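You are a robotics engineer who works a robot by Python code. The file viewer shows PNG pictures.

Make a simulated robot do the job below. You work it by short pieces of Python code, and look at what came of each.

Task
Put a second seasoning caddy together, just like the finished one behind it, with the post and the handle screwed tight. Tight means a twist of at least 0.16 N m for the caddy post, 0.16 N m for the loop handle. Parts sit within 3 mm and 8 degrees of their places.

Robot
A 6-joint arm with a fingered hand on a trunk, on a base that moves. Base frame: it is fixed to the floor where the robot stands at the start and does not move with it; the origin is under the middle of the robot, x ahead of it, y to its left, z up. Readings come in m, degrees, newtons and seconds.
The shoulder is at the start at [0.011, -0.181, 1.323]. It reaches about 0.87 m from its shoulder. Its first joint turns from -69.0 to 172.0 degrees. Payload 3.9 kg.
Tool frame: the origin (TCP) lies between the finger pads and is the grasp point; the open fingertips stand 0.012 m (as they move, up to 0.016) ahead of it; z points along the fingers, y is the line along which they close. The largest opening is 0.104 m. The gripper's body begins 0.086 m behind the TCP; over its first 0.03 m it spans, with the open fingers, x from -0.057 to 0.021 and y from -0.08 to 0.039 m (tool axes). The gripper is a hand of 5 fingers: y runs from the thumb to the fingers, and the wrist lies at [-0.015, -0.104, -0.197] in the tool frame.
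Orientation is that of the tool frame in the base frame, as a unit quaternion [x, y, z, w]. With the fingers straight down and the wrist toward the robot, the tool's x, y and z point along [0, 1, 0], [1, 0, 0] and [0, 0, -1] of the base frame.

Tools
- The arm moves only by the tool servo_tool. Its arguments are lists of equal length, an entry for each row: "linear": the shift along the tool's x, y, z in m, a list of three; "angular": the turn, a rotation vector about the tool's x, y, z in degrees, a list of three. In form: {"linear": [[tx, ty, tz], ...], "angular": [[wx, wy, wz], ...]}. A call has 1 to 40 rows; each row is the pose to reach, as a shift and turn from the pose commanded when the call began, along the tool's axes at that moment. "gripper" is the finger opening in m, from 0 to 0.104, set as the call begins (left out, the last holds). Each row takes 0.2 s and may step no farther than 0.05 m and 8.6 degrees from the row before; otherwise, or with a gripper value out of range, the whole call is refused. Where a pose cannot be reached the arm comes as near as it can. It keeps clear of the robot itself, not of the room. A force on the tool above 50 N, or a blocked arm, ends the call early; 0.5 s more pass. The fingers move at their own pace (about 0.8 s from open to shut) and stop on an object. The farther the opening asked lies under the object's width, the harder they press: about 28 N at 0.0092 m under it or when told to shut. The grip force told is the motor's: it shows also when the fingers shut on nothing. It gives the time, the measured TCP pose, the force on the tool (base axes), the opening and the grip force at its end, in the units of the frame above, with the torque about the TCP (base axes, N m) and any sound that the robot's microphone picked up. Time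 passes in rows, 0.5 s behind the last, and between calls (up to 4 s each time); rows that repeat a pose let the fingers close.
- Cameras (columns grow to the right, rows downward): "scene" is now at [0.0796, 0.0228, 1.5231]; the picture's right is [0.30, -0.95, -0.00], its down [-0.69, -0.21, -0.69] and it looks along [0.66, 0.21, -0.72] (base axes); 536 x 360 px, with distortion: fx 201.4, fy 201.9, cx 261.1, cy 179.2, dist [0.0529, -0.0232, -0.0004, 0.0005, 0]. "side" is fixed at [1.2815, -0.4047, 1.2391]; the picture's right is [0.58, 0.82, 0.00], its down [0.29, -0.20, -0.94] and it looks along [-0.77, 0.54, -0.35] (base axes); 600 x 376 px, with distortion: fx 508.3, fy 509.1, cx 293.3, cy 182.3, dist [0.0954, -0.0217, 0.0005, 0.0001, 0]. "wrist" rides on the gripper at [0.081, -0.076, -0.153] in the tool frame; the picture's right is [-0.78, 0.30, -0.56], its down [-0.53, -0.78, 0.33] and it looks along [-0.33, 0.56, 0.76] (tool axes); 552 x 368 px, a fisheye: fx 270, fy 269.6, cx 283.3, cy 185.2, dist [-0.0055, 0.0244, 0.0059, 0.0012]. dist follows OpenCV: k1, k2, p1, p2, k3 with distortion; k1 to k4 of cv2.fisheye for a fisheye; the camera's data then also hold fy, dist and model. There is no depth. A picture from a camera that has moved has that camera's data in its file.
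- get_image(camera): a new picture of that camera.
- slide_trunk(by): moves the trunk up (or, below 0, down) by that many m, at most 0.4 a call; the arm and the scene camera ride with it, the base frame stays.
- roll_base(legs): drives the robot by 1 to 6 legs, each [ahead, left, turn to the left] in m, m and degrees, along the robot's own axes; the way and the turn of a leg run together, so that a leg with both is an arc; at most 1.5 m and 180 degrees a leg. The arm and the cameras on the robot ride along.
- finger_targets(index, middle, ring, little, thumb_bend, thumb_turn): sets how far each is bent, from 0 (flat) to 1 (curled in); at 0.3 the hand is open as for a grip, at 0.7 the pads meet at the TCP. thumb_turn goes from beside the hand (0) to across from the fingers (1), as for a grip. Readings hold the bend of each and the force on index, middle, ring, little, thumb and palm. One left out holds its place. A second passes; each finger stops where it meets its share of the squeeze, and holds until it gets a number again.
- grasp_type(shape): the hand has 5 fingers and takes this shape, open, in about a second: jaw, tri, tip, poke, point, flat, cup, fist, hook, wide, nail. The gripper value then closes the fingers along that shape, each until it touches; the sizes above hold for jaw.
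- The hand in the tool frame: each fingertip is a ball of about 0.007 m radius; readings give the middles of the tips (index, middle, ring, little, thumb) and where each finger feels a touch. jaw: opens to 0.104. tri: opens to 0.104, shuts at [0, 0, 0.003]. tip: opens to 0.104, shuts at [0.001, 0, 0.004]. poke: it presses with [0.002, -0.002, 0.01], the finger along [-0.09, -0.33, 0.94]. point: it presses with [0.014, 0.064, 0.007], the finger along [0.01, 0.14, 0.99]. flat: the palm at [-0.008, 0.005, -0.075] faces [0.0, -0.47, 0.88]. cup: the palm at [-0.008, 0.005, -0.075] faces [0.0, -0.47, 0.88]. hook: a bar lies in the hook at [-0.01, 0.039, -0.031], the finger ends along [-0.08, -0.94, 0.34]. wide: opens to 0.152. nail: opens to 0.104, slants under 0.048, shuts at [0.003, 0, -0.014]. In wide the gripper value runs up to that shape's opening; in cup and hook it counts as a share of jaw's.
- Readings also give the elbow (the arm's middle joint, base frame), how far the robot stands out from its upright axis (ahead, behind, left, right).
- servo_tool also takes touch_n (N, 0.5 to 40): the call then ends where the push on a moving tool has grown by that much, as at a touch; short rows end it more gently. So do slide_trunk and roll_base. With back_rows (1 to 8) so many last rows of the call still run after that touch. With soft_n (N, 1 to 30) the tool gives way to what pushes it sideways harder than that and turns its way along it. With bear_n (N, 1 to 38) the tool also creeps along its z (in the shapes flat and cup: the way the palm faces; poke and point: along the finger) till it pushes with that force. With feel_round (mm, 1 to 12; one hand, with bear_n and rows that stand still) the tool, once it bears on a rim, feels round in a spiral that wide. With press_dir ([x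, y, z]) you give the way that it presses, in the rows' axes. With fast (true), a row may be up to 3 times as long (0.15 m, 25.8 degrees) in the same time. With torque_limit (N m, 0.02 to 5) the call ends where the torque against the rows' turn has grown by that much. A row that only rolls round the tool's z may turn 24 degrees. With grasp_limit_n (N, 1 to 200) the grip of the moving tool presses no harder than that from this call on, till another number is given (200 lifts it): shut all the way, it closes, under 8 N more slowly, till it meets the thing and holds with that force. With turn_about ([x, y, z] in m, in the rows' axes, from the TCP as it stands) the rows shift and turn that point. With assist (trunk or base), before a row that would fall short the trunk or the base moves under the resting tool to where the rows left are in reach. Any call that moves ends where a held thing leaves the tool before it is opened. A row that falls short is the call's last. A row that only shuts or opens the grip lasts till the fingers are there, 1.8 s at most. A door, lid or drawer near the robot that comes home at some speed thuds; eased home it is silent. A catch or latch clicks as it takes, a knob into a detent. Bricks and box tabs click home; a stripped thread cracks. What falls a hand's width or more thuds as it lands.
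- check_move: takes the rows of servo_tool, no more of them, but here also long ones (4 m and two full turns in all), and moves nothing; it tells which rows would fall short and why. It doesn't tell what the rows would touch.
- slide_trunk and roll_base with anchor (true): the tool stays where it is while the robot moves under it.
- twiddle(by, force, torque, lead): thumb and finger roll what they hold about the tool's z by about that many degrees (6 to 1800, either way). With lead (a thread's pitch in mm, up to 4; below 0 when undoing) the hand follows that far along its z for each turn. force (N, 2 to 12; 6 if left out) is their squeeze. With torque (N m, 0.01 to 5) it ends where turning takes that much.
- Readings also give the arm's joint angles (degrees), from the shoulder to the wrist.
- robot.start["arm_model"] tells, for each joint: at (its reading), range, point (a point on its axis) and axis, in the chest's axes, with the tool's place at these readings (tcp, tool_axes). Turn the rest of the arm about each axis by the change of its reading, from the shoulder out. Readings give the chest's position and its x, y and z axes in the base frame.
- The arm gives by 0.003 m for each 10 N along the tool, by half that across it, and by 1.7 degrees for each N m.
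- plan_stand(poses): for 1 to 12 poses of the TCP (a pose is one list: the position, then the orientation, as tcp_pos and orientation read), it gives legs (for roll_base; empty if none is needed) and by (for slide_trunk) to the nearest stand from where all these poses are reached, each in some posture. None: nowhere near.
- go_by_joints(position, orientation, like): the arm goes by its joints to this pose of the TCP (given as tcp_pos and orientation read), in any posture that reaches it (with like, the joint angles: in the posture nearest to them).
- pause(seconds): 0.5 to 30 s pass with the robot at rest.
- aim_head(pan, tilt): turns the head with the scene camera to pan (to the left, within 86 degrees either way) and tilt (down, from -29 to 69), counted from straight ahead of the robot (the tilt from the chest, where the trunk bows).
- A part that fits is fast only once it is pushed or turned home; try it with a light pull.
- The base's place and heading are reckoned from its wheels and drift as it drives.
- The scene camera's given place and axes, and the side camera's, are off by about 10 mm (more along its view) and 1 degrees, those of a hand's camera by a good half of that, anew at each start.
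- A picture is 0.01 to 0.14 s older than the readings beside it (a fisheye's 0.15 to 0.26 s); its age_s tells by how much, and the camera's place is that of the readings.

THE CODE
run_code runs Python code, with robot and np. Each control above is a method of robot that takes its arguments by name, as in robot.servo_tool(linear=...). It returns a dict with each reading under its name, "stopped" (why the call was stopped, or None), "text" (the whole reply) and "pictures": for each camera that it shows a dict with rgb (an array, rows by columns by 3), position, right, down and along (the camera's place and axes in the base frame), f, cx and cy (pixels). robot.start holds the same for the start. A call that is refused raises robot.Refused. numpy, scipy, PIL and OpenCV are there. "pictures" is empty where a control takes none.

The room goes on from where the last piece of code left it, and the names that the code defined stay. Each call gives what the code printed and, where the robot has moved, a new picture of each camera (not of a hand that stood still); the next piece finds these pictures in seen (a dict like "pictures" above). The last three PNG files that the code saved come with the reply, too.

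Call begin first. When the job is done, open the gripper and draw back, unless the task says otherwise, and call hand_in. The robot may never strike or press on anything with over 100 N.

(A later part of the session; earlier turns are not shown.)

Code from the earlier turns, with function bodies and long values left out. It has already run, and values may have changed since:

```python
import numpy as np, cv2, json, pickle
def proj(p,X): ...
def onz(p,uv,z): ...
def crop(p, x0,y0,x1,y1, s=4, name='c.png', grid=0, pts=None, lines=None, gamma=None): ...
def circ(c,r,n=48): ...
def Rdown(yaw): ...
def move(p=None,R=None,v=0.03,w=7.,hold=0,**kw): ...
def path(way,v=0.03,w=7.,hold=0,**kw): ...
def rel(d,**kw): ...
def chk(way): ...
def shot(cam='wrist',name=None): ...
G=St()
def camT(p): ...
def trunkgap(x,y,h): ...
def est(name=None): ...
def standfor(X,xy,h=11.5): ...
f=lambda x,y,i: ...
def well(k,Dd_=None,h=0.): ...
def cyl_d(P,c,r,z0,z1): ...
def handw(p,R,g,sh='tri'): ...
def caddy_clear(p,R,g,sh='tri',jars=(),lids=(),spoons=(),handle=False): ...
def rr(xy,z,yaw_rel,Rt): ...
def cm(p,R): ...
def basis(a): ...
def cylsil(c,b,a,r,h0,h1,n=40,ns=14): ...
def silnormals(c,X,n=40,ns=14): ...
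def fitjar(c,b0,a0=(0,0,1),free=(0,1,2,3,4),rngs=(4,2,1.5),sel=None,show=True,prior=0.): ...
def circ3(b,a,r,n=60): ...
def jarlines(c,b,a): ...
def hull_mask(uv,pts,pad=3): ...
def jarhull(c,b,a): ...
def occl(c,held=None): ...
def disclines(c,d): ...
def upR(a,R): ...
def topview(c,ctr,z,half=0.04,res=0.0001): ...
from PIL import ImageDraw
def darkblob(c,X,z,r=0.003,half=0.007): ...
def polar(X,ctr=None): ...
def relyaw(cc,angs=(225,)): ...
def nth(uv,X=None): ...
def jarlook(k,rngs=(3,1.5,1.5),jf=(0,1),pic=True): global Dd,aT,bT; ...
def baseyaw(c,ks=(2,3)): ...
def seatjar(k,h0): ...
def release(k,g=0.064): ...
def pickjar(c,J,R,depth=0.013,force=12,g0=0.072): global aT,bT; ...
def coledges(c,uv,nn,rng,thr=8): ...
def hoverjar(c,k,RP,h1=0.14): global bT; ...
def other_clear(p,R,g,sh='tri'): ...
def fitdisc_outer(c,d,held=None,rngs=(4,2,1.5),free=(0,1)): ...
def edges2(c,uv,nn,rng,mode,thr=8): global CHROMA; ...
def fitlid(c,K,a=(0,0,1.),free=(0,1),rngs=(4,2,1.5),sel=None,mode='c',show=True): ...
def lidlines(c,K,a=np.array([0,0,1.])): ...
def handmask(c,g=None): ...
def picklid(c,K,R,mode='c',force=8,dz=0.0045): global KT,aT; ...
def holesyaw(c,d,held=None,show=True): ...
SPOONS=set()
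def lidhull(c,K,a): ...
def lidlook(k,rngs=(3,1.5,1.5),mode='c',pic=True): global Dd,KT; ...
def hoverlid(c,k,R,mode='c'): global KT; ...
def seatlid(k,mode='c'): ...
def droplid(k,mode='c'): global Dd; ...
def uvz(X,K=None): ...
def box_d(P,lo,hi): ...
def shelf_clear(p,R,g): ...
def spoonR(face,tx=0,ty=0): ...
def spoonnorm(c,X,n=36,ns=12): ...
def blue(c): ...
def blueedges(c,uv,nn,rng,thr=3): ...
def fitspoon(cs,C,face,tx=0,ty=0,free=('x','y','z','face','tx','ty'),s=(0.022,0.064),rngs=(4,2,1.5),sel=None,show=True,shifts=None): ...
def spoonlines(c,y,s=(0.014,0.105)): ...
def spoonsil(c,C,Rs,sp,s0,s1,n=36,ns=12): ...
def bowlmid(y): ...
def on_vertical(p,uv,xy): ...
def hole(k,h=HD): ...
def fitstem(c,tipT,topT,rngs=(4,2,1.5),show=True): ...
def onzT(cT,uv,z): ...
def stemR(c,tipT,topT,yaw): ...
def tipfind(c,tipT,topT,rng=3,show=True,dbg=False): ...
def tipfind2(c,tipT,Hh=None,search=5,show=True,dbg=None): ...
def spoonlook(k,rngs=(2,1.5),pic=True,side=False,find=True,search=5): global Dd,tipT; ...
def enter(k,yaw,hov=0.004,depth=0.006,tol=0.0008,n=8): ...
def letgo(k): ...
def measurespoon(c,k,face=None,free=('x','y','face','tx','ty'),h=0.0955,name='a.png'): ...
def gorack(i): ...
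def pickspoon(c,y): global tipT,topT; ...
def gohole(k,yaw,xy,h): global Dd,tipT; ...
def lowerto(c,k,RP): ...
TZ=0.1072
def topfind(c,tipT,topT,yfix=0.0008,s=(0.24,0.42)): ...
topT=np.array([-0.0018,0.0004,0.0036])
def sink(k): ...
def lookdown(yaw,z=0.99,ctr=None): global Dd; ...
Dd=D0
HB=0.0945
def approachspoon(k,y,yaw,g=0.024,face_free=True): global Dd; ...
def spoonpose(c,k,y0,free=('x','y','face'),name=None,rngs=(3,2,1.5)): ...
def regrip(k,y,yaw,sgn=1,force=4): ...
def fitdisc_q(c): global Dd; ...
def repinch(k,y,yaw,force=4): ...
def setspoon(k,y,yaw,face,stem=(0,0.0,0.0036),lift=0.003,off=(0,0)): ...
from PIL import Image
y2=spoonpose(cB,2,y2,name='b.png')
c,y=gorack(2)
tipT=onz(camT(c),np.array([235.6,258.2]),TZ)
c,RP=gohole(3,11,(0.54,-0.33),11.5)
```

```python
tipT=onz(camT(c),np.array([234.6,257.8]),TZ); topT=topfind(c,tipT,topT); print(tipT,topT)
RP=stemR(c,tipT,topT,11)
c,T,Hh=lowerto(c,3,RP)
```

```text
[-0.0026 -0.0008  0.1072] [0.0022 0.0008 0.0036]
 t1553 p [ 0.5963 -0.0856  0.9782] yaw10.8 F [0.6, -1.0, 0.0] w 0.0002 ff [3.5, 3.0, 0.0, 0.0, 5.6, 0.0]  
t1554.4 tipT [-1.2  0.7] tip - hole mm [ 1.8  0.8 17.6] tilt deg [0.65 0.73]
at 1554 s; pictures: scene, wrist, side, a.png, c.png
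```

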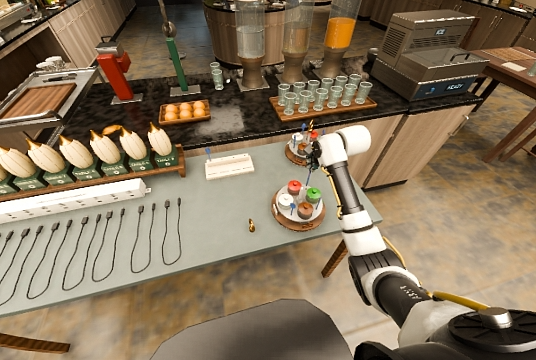

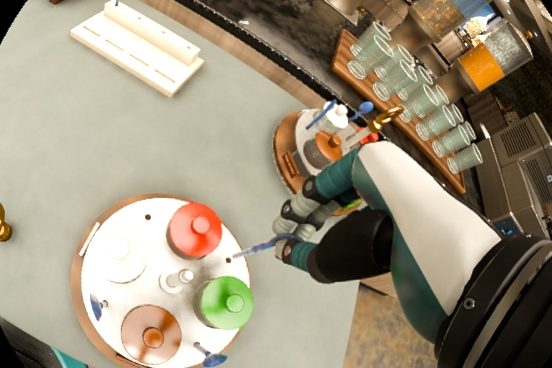

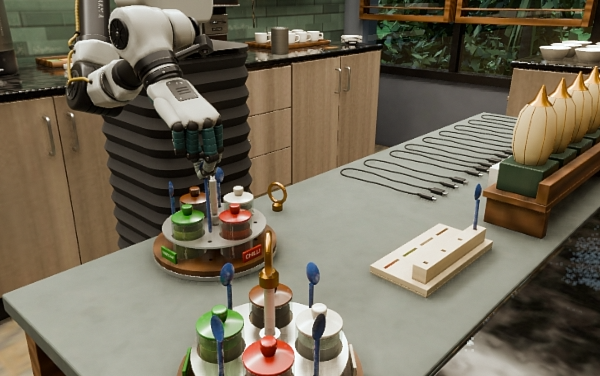

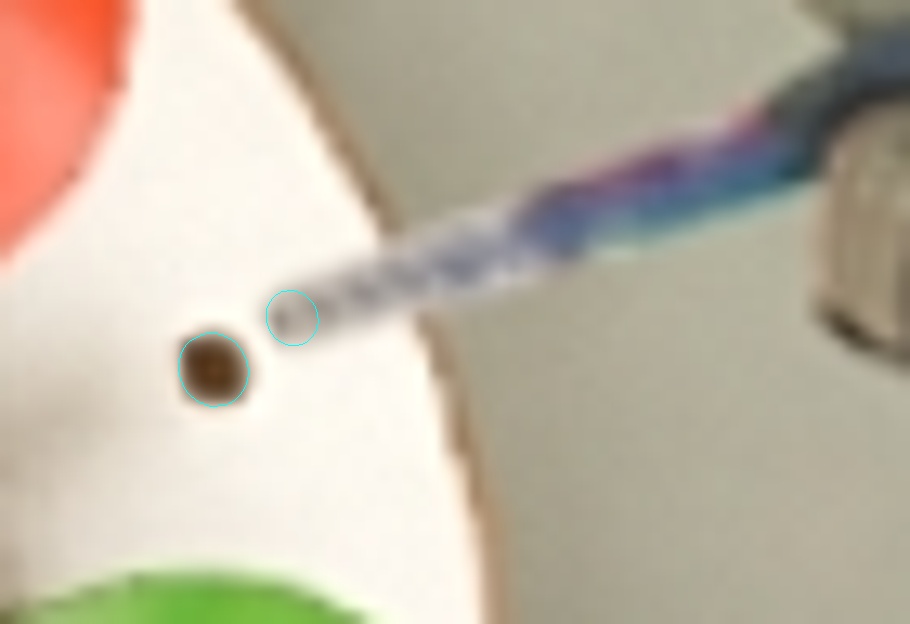

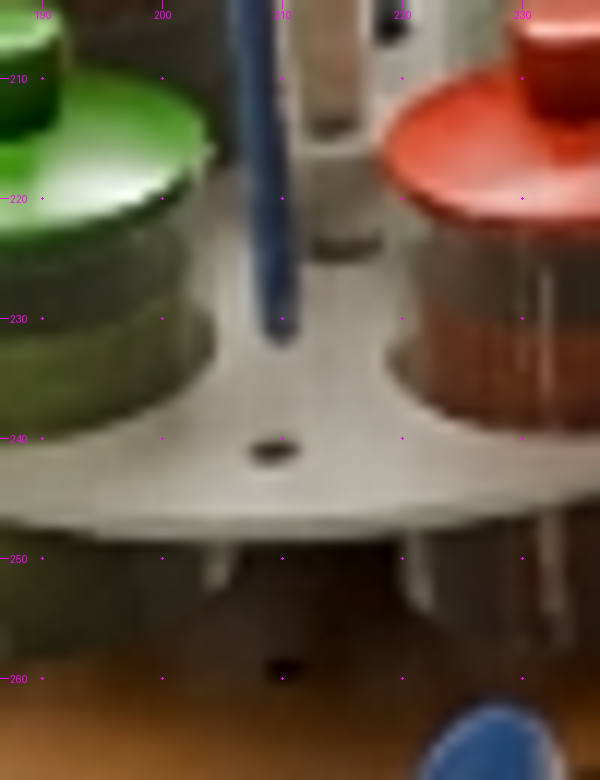

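```python
topT=topfind(c,tipT,topT); print(topT)
r=enter(3,11,depth=0.008)
c,T,Hh=spoonlook(3,find=False,side=True)
```

```text
[0.0014 0.0008 0.0036]
t1554.4 tipT [-1.2  0.8] tip - hole mm [ 1.9  0.8 17.6] tilt deg [0.63 1.16]
t1556.1 tipT [-0.8 -0.4] tip - hole mm [-2.   0.7  3. ] tilt deg [-0.71  0.29]
t1556.7 tipT [-1.6  0.4] tip - hole mm [ 1.4 -0.8  3.8] tilt deg [-0.28 -0.09]
t1557.6 tipT [-3.1  1.8] tip - hole mm [ 1.4 -1.1  4.5] tilt deg [ 0.67 -0.7 ]
t1558.4 tipT [-3.6  2.3] tip - hole mm [ 0.9 -1.5  3.8] tilt deg [ 1.03 -1.06]
t1559.1 tipT [ 3.5 -7.6] tip - hole mm [-11.3   5.1   4.8] tilt deg [-6.26  2.96]
t1560.0 tipT [-0.3 -3.8] tip - hole mm [ 3.6 -3.   4.4] tilt deg [ 2.58 -1.9 ]
t1560.9 tipT [-3.6 -0.5] tip - hole mm [ 3.6 -1.9  5.1] tilt deg [ 2.05 -1.28]
not converged
t1561.6 tipT [-3.6 -0.5] tip - hole mm [ 1.6 -0.6  3.7] tilt deg [ 0.24 -0.29]
at 1562 s; pictures: scene, wrist, side, a.png, c.png
```

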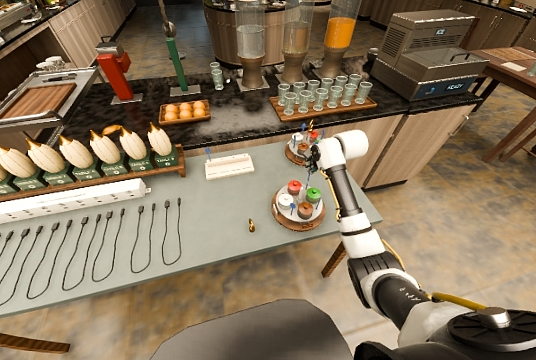

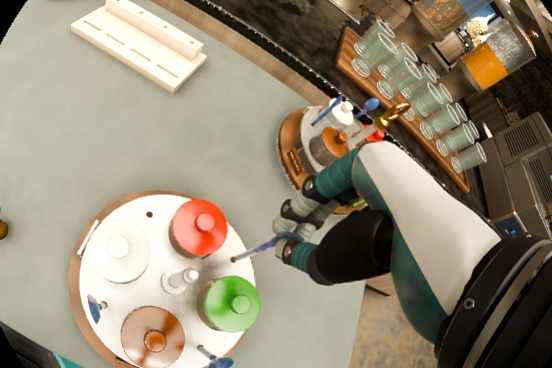

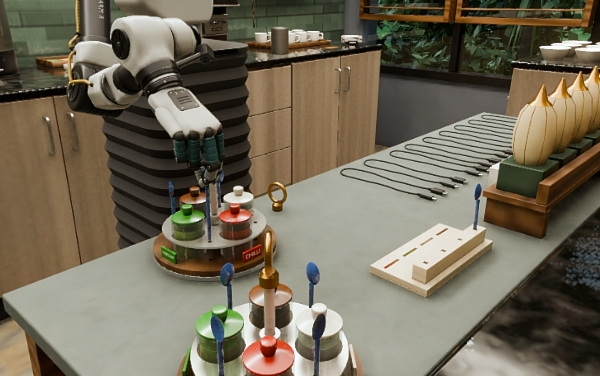

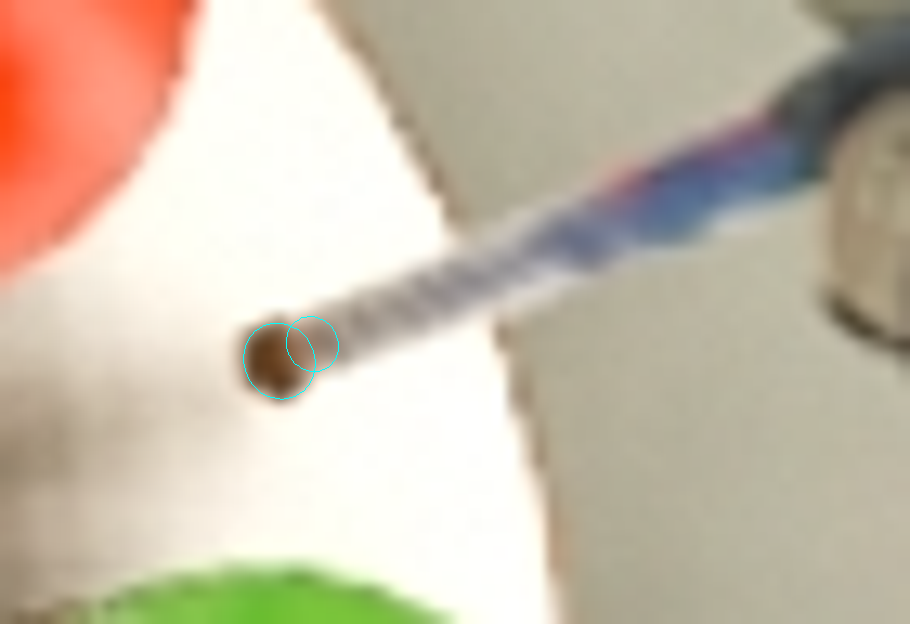

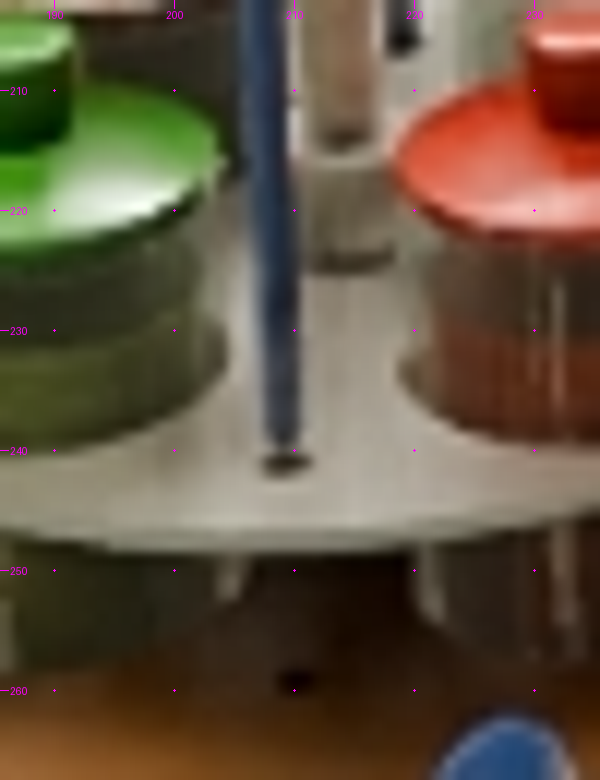

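```python
r=rel([-0.0015,0.0007,-0.0015],v=0.002,hold=4,touch_n=1.5)
c,T,Hh=spoonlook(3,find=False,side=True)
```

```text
t1563 p [ 0.5957 -0.0835  0.9628] yaw10.9 F [0.2, 0.2, 0.5] w 0.0002 ff [3.5, 3.3, 0.0, 0.0, 5.9, 0.0]   | mean force: [-0.08, 0.0, -0.05]
t1563.0 tipT [-3.6 -0.5] tip - hole mm [-0.1  0.2  1.2] tilt deg [ 0.26 -0.25]
at 1563 s; pictures: scene, wrist, side, a.png, c.png
```

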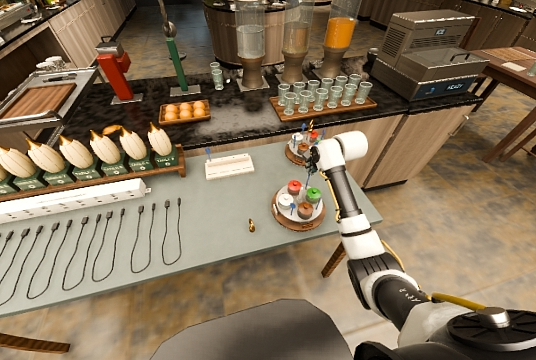

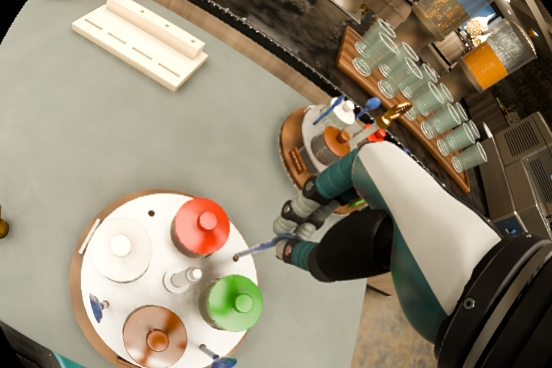

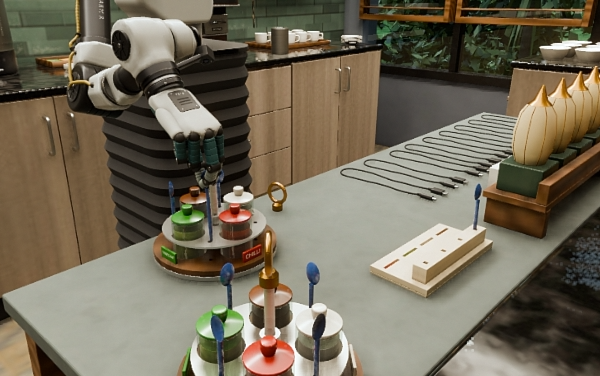

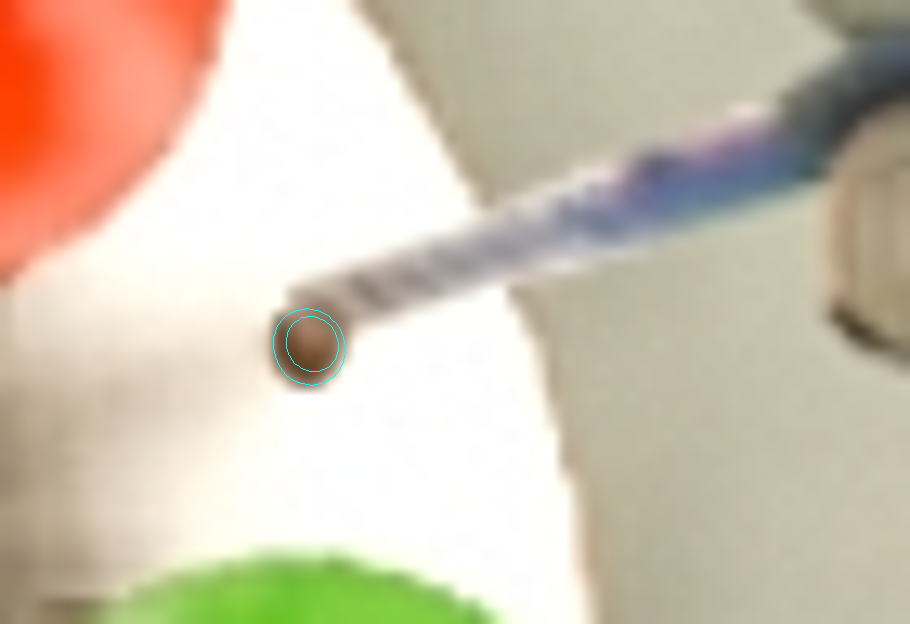

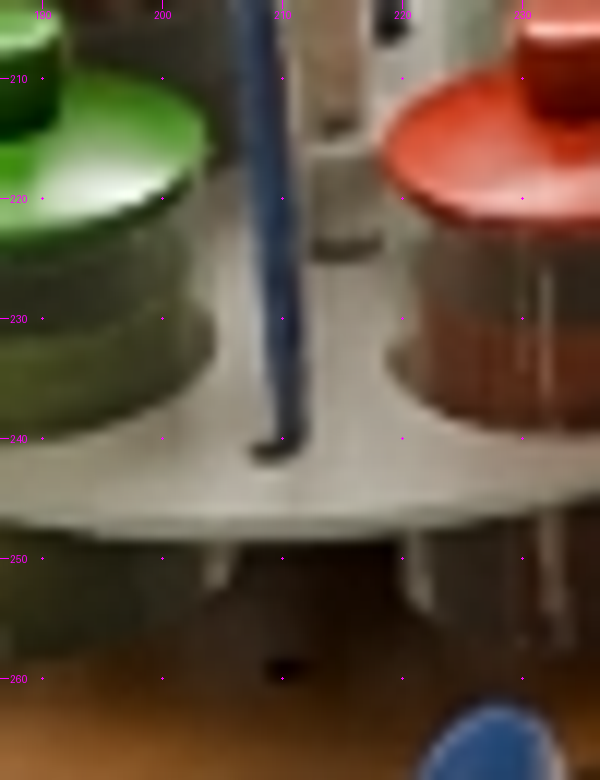

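```python
ims=[]
for i in range(6):
    move(hold=2,quiet=True); c=est()
    ims.append(Image.fromarray(c['rgb'][243:273,222:262]).resize((400,300),Image.BICUBIC)); print(G.last['clock'],G.last['fingertips'][0],G.last['fingertips'][1],G.last['fingertips'][4],G.last['finger forces'])
I=Image.new('RGB',(1200,600))
for i,m in enumerate(ims): I.paste(m,(400*(i%3),300*(i//3)))
I.save('a.png')
```

```text
1563.7 [0.008, 0.006, 0.004] [-0.0089, 0.0063, 0.0044] [-0.0005, -0.0083, 0.0037] [3.5, 3.3, 0.0, 0.0, 5.9, 0.1]
1564.4 [0.008, 0.006, 0.004] [-0.0089, 0.0063, 0.0044] [-0.0005, -0.0083, 0.0037] [3.5, 3.3, 0.0, 0.0, 5.9, 0.0]
1565.3 [0.008, 0.006, 0.004] [-0.0089, 0.0063, 0.0044] [-0.0005, -0.0083, 0.0037] [3.7, 3.1, 0.1, 0.0, 5.8, 0.0]
1566.3 [0.008, 0.006, 0.004] [-0.0097, 0.0069, 0.0043] [-0.0013, -0.0079, 0.0028] [4.1, 3.6, 0.1, 0.1, 6.5, 0.1]
1566.9 [0.008, 0.006, 0.004] [-0.0089, 0.0073, 0.0049] [-0.0013, -0.0079, 0.0028] [4.0, 3.6, 0.0, 0.0, 6.6, 0.0]
1567.6 [0.008, 0.006, 0.004] [-0.0086, 0.0071, 0.0038] [-0.0004, -0.0079, 0.003] [4.0, 3.4, 0.1, 0.0, 6.4, 0.1]
at 1568 s; pictures: scene, wrist, side, a.png
```

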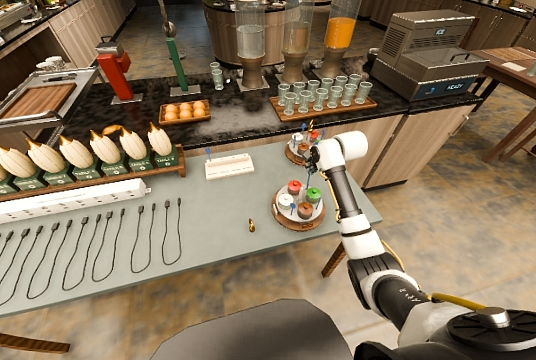

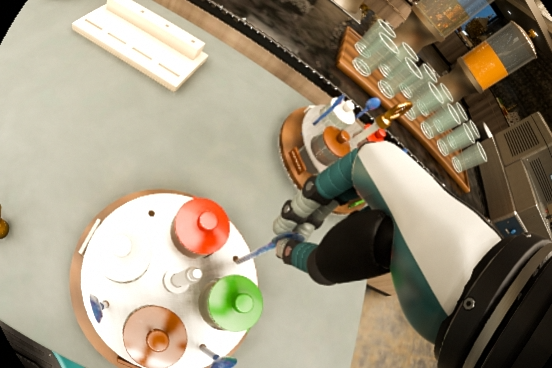

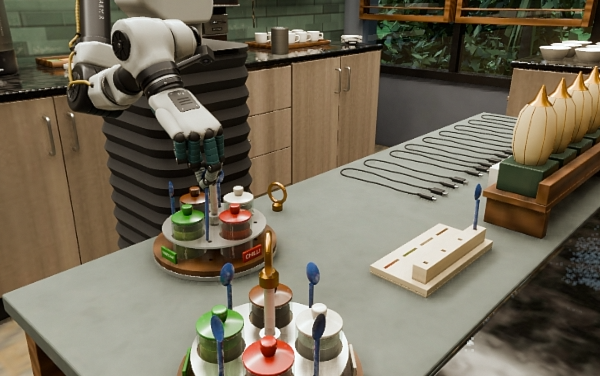

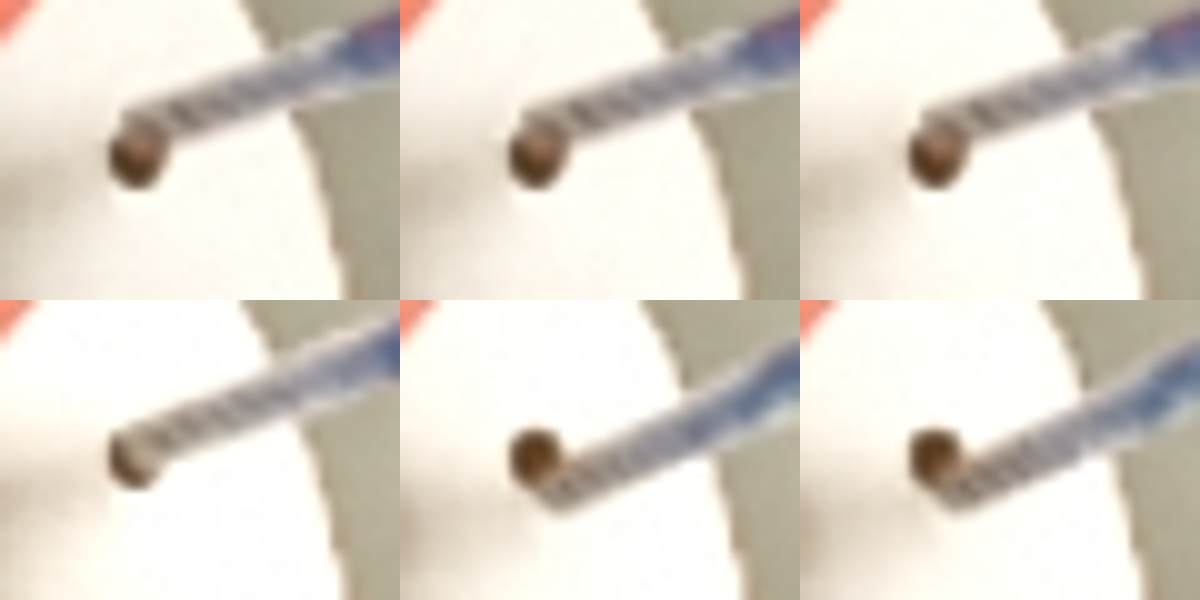

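```python
c=est(); tipT=onz(camT(c),np.array([237.0,261.7]),TZ)
c,T,Hh=spoonlook(3,side=True,search=2)
```

```text
t1567.6 tipT [-7.  -3.2] tip - hole mm [-1.8 -3.6  1. ] tilt deg [-0.89 -2.35]
at 1568 s; pictures: a.png, c.png
```

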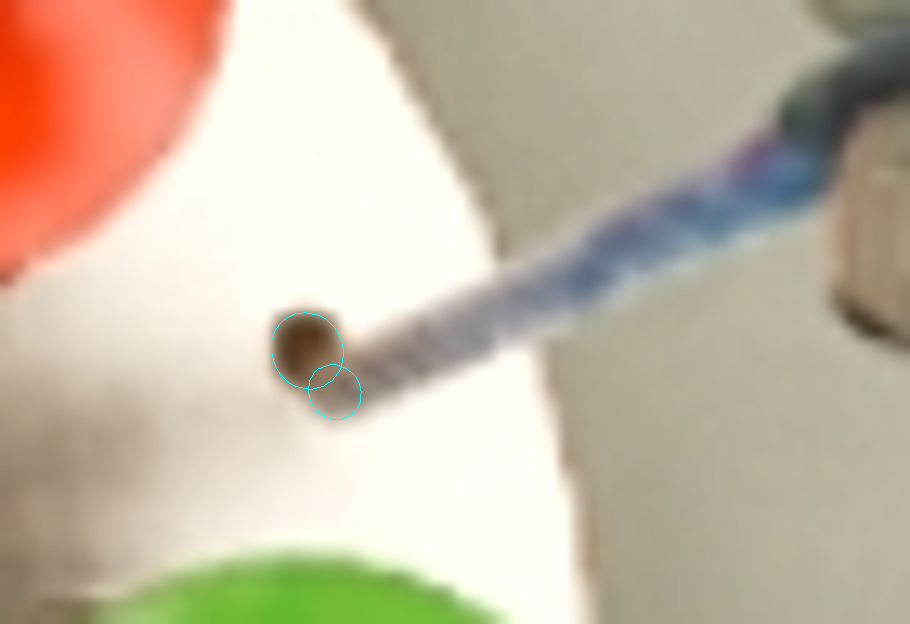

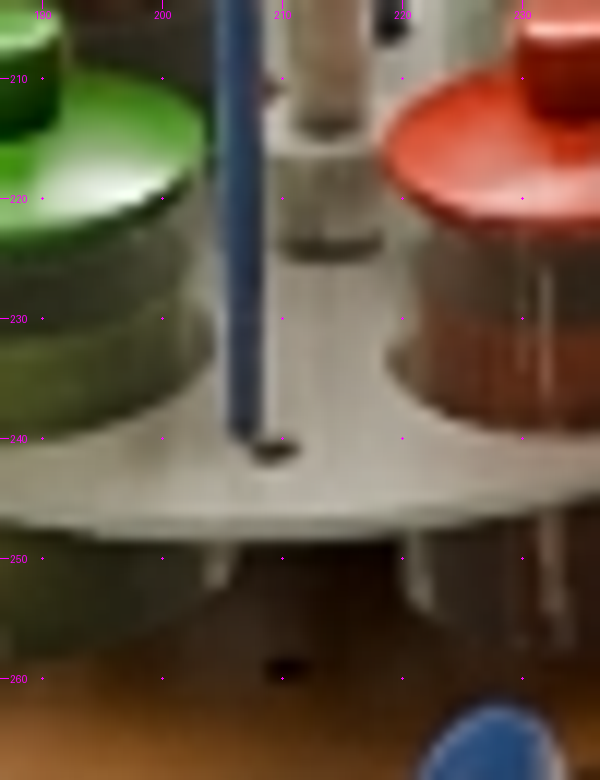

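```python
TZ=0.1062
def enter2(k,hov=0.003,depth=0.007,tol=0.0011,n=8,search=5):
    log=[]
    for i in range(n):
        c,T,Hh=spoonlook(k,pic=False,search=search); e=T-Hh
        I=Image.fromarray(c['rgb'][240:276,218:266]).resize((384,288),Image.BICUBIC); D_=ImageDraw.Draw(I)
        for L in (proj(c,circ(Hh,0.0032)),proj(c,circ3(T,c['tR']@(tipT-topT),0.0023))): D_.line([tuple((u-[218,240]+0.5)*8) for u in L],fill=(0,255,255))
        log.append(I); r=None
        if np.hypot(*e[:2])<tol and e[2]<hov+0.002:
            r=rel([-0.7*e[0],-0.7*e[1],-e[2]-depth],v=0.003,touch_n=1.5,hold=2); break
        rel([-e[0],-e[1],(hov-e[2]) if abs(hov-e[2])>0.001 else 0],v=0.004,hold=2,quiet=True)
    S_=Image.new('RGB',(384*4,288*2))
    for i,m in enumerate(log[:8]): S_.paste(m,(384*(i%4),288*(i//4)))
    S_.save('b.png'); return r
r=enter2(3)
c,T,Hh=spoonlook(3,find=False,side=True)
```

```text
t1567.6 tipT [-6.7 -3.5] tip - hole mm [-2.1 -3.3  2. ] tilt deg [-1.07 -2.25]
t1568.5 tipT [-5.3 -4.6] tip - hole mm [-1.4  1.9  2. ] tilt deg [-1.9  -1.54]
t1569.1 tipT [-6.4 -3.4] tip - hole mm [ 1.7 -1.5  2.8] tilt deg [-1.04 -2.12]
t1569.8 tipT [-6.6 -3.1] tip - hole mm [ 0.3 -0.8  2.1] tilt deg [-0.78 -2.25]
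 t1571 p [ 0.5974 -0.0805  0.9543] yaw10.9 F [-0.4, -0.3, -0.5] w 0.0002 ff [4.0, 3.7, 0.0, 0.0, 6.5, 0.1]   | mean force: [-0.02, -0.12, 0.14]
t1571.2 tipT [-6.6 -3.1] tip - hole mm [-0.1  0.5 -5.7] tilt deg [-0.76 -2.17]
at 1571 s; pictures: scene, wrist, side, b.png, a.png, c.png
```

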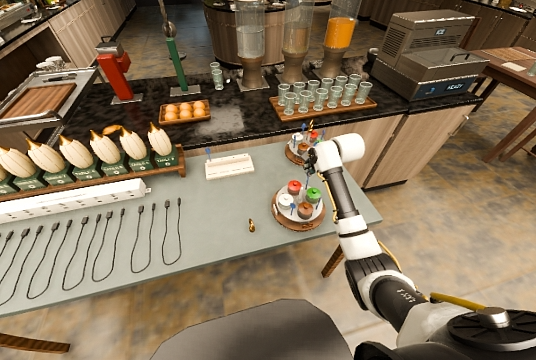

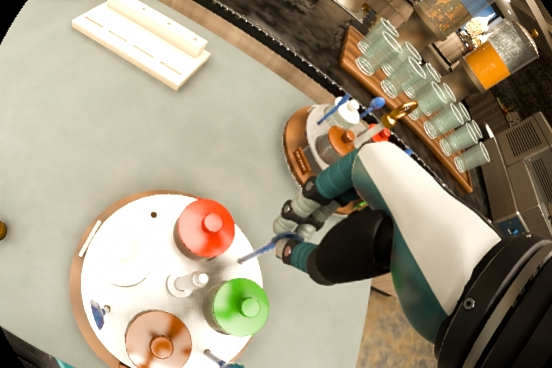

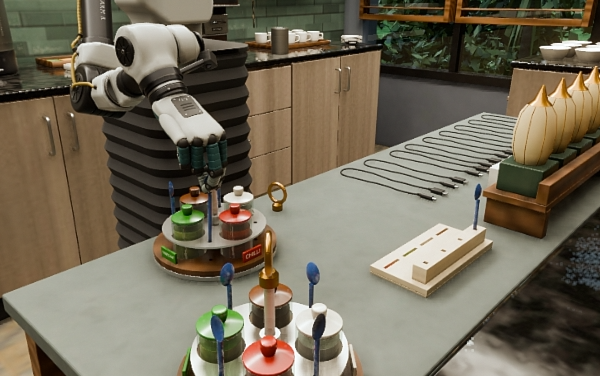

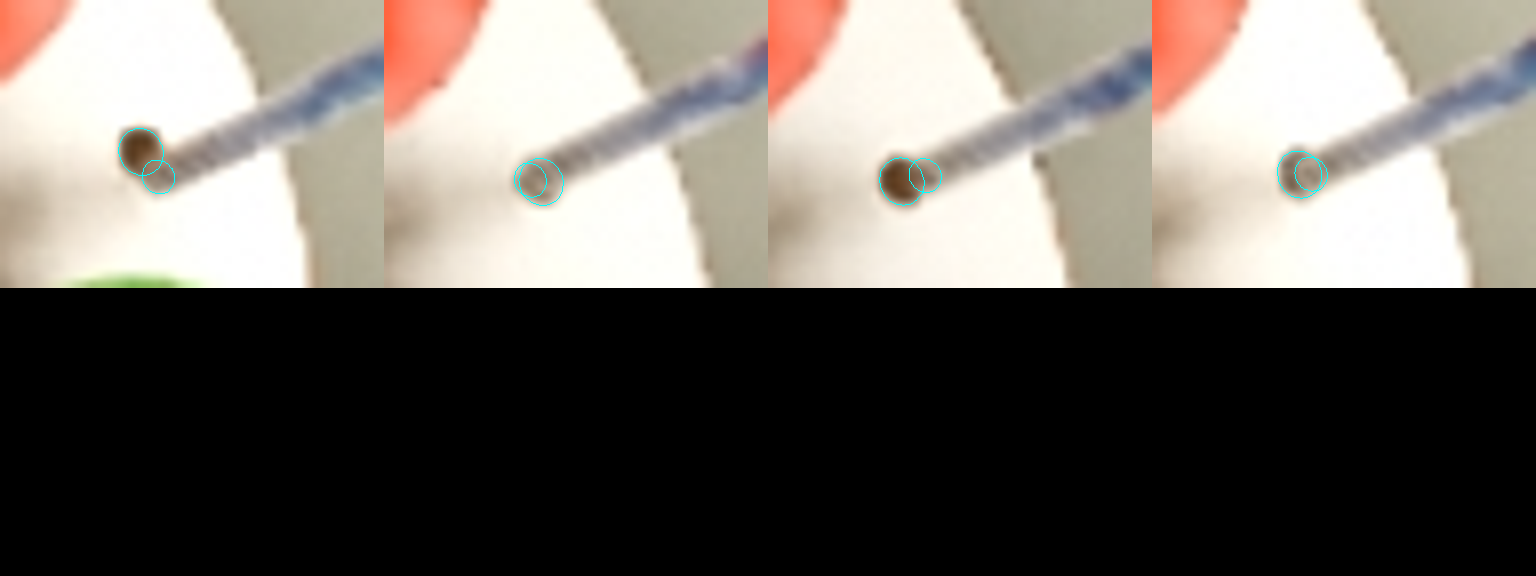

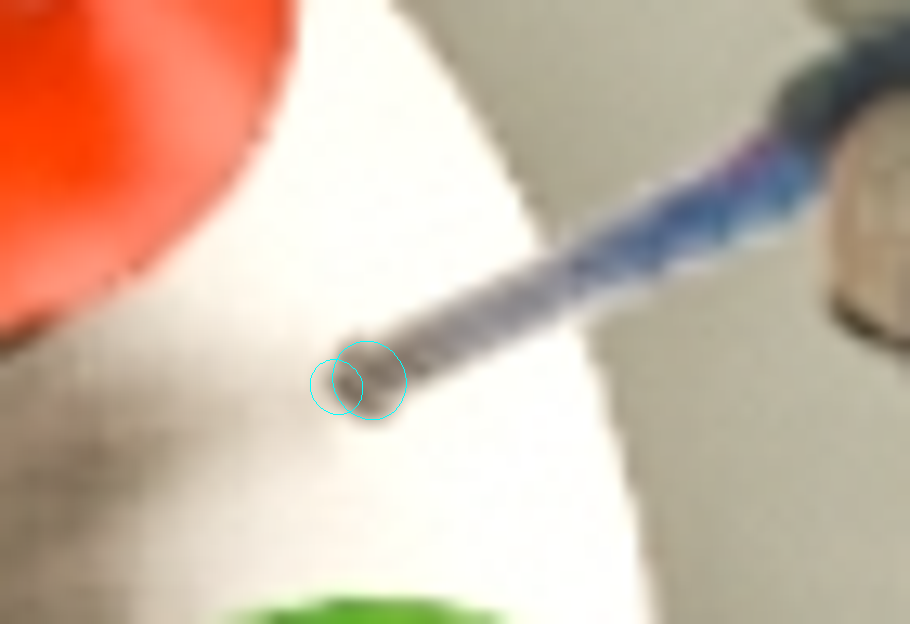

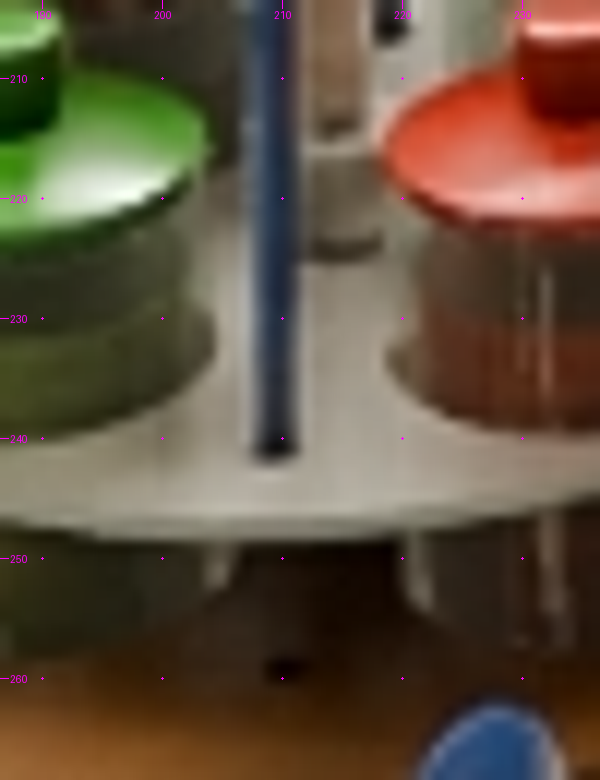

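```python
topT=topfind(c,tipT,topT); print(topT)
c,hp=sink(3)
p=shot('side'); crop(p,185,185,235,270,10,'c.png',grid=10)
```

```text
[0.0018 0.0008 0.0036]
t1571.2 tipT [-6.6 -3.1] tip - hole mm [-0.2  0.4 -5.7] tilt deg [-0.72 -2.39]
  pinch-hole [ 1.1  4.7 97.2]
t1572.8 tipT [-6.6 -3.1] tip - hole mm [ -0.9  -3.  -13.8] tilt deg [-0.76 -2.42]
  pinch-hole [ 0.4  1.4 89.1]
t1574.4 tipT [-6.6 -3.1] tip - hole mm [ -1.3  -4.  -22.6] tilt deg [-0.82 -2.43]
  pinch-hole [ 0.1  0.4 80.3]
!! err 0.0051 0.2
 t1580 p [ 0.5954 -0.0838  0.9182] yaw10.9 F [0.8, 1.3, 0.3] w 0.0002 ff [3.6, 2.8, 0.0, 0.1, 5.5, 0.1] STOP:stopped in row 23: the force on the tool changed by as much  
t1580.9 tipT [-6.6 -3.1] tip - hole mm [ -1.5  -4.6 -42.5] tilt deg [-0.8  -2.38]
pinch rel hole [-0.1 -0.3 60.4] pinch h 93.4
at 1581 s; pictures: scene, wrist, side, a.png, c.png
```

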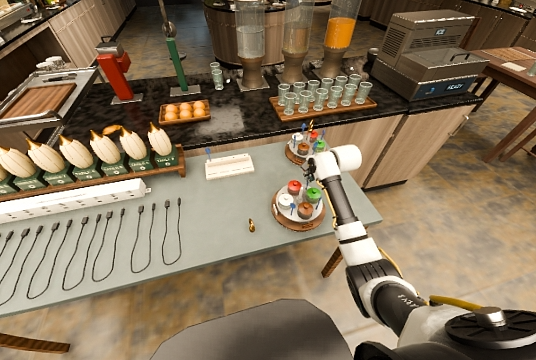

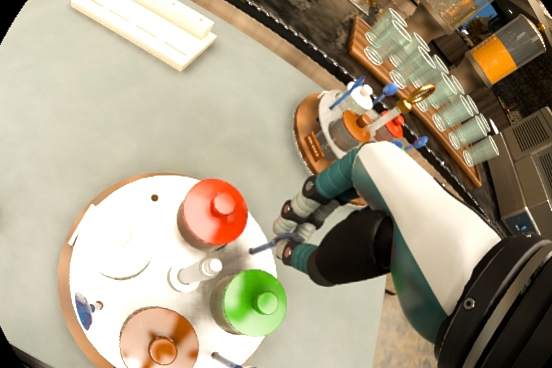

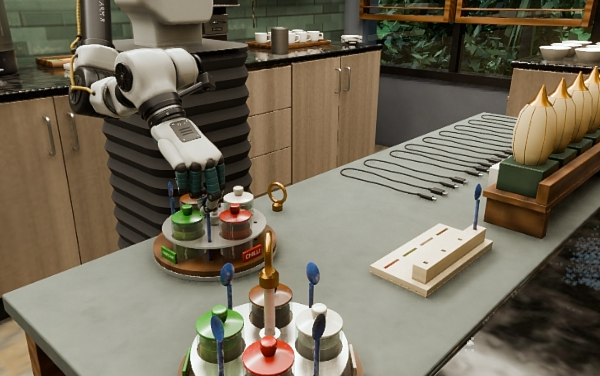

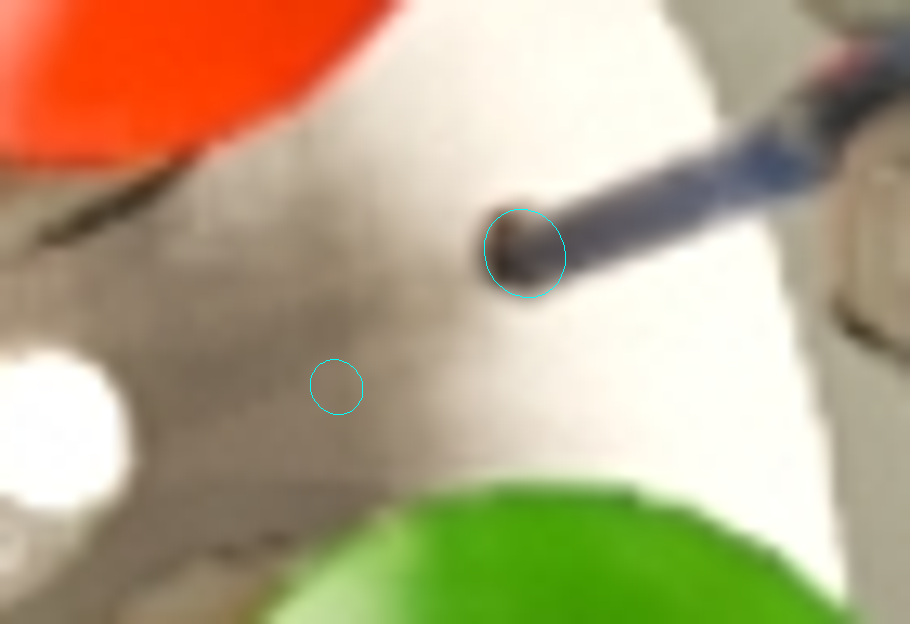

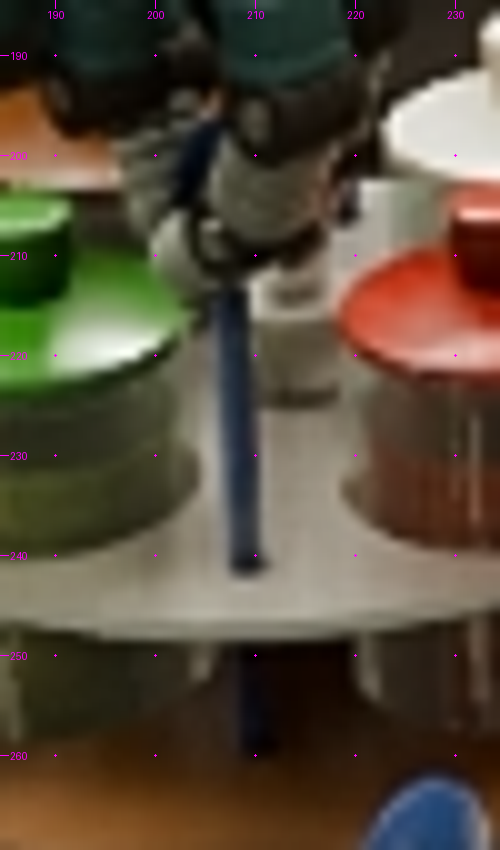

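```python
def spin(k,stem,yaw0,yaw1,dz=0.0,step=25):
    stem=np.array(stem); c=est(); fitdisc_q(c); z=(c['tp']+c['tR']@stem)[2]+dz
    n=int(np.ceil(abs(yaw1-yaw0)/step))
    for a0,a1 in zip(np.linspace(yaw0,yaw1,n+1)[:-1],np.linspace(yaw0,yaw1,n+1)[1:]):
        way=[]
        for a in np.linspace(a0,a1,6)[1:]:
            R=Rdown(a); dp=(np.r_[hole(k)[:2],z]-R@stem)-c['tp']; way.append((G.p+dp,R@c['tR'].T@G.R))
        r=path(way,v=0.002,w=3,hold=2,quiet=True)
        c=est(); fitdisc_q(c); print('  yaw %.0f pinch-hole'%a1,(((c['tp']+c['tR']@stem)[:2]-hole(k)[:2])*1000).round(1),r['mean force'],r['finger forces'],r['stopped'])
        assert r['stopped'] is None
    return c
print(chk([(hole(3,0.098),Rdown(50)),(hole(3,0.098),Rdown(86))]))
c=spin(3,topT,11,86,dz=0.0015)
crop(c,225,205,325,280,9,'a.png')
```

```text
(np.float64(0.1), np.float64(17.0), array([ 42.,  23.,   0.,  59.,  55., -98., -80.]))
  yaw 36 pinch-hole [ 0.8 -0. ] [-0.19, 0.63, 0.27] [3.5, 2.7, 0.0, 0.0, 5.4, 0.1] None
  yaw 61 pinch-hole [-0.6  0.3] [0.04, -0.09, -0.25] [3.6, 2.7, 0.0, 0.0, 5.3, 0.0] None
  yaw 86 pinch-hole [ 0.8 -0.1] [-0.09, 0.27, -0.47] [3.5, 2.6, 0.0, 0.0, 5.4, 0.0] None
at 1588 s; pictures: scene, wrist, side, a.png
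```

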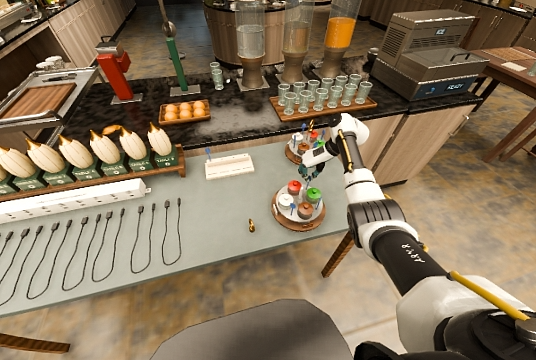

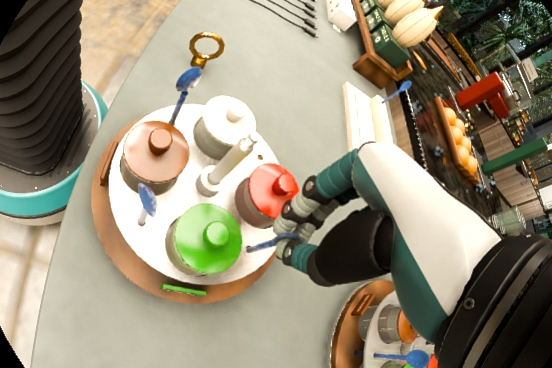

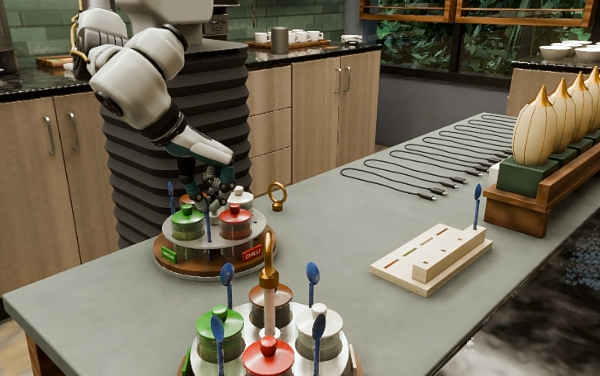

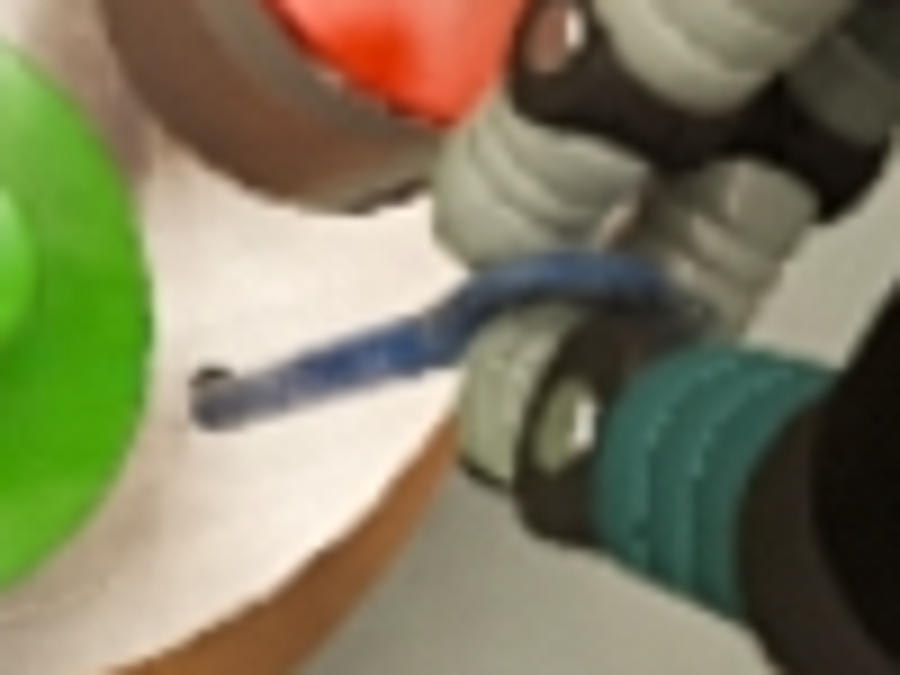

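```python
def release(k,face,dz=0.0015):
    if dz: rel([0,0,-dz],v=0.001,hold=1,quiet=True)
    move(gripper=0.0,grasp_limit_n=1,hold=8,quiet=True)
    move(gripper=0.005,hold=5,quiet=True)
    move(gripper=0.024,hold=5,grasp_limit_n=4,quiet=True)
    c=est(); fitdisc_q(c); y=np.r_[hole(k,HB)*1000,face,0,0,y2[6:]]
    return c,spoonpose(c,k,y,name='c.png',rngs=(4,3,2,1.5))
c,y3=release(3,266)
r=rel([0,0,0.035],v=0.004,touch_n=2,hold=3); SPOONS.add(3)
c=est(); fitdisc_q(c); y3=spoonpose(c,3,y3,name='b.png')
```

```text
spoon 3 offset mm [1.1 1.6] face 275.4 err -51.2
 t1597 p [ 0.5976 -0.0835  0.9527] yaw85.9 F [-0.4, 0.4, 0.6] w 0.0228 ff [0.0, 0.0, 0.0, 0.1, 0.1, 0.0]   | mean force: [0.02, -0.05, -0.05]
  spoon 3 offset mm [-2.2 -0.1] face 283.2 err -43.4
at 1597 s; pictures: scene, wrist, side, c.png, b.png
```

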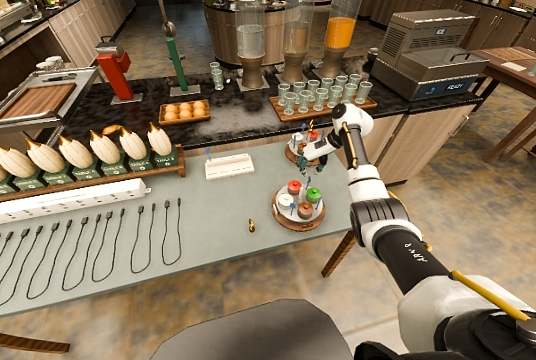

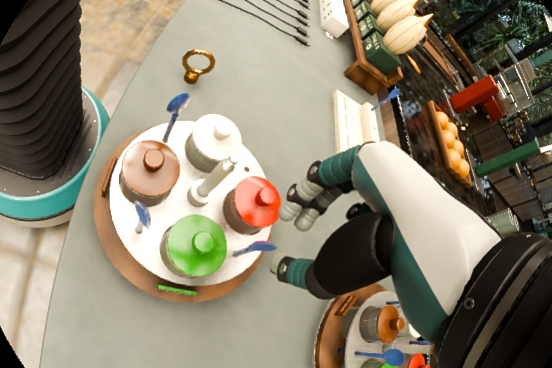

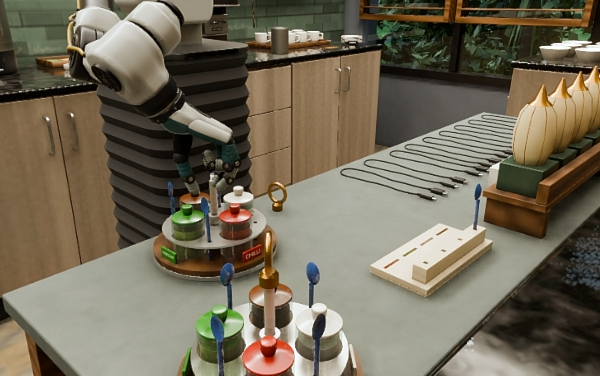

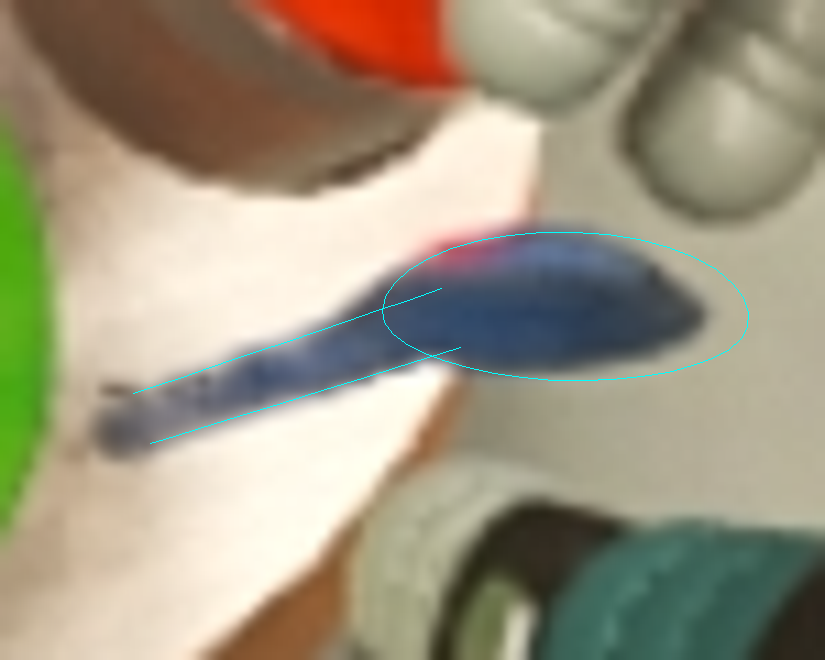

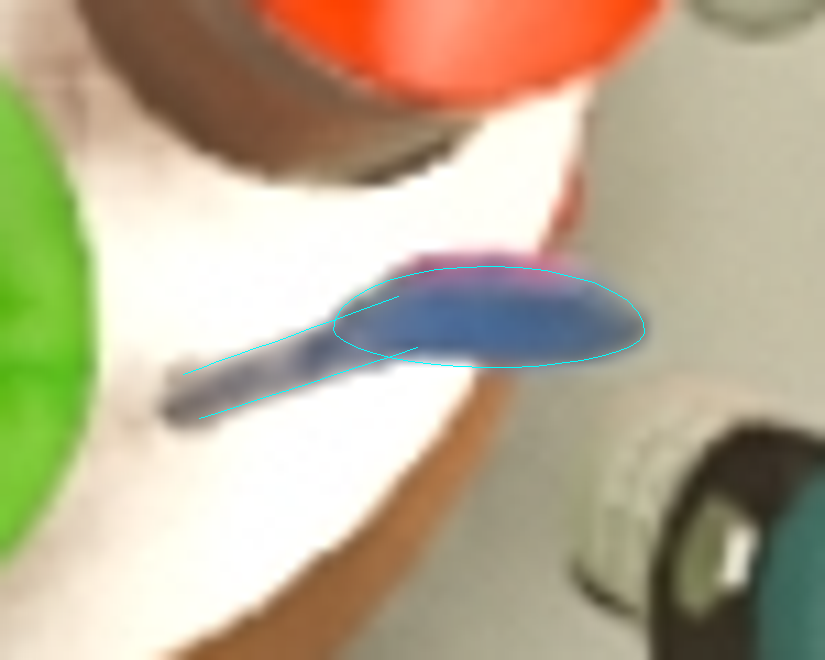

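```python
way=[(np.r_[hole(3)[:2],1.0],Rdown(a)) for a in (86,40,0,-40,-75)]
print(chk(way+[(hole(3,0.098),Rdown(-75)),(hole(3,0.098),Rdown(-33))]))
r=path(way,v=0.012,w=7,hold=3)
c=est(); Dd=fitdisc_outer(c,Dd,rngs=(5,3,1.5))
c=approachspoon(3,y3,-75); y3=spoonpose(c,3,y3,name='b.png',rngs=(4,3,2,1.5))
```

```text
(np.float64(0.0), np.float64(9.0), array([ 23.,   4.,   0.,  85., -21., -80.,  43.]))
 t1604 p [ 0.5952 -0.0838  0.9999] yaw-74.9 F [-0.4, -0.8, -0.2] w 0.0228 ff [0.1, 0.0, 0.0, 0.1, 0.0, 0.0]   | mean force: [-0.06, -0.03, -0.25]
disc [ 0.5378 -0.0444  0.8531 11.6     0.0561  0.0275  0.0901] n 44 med 0.12 inl 39
  spoon 3 offset mm [-3.1 -1.3] face 282.3 err -44.3
at 1606 s; pictures: scene, wrist, side, b.png
```

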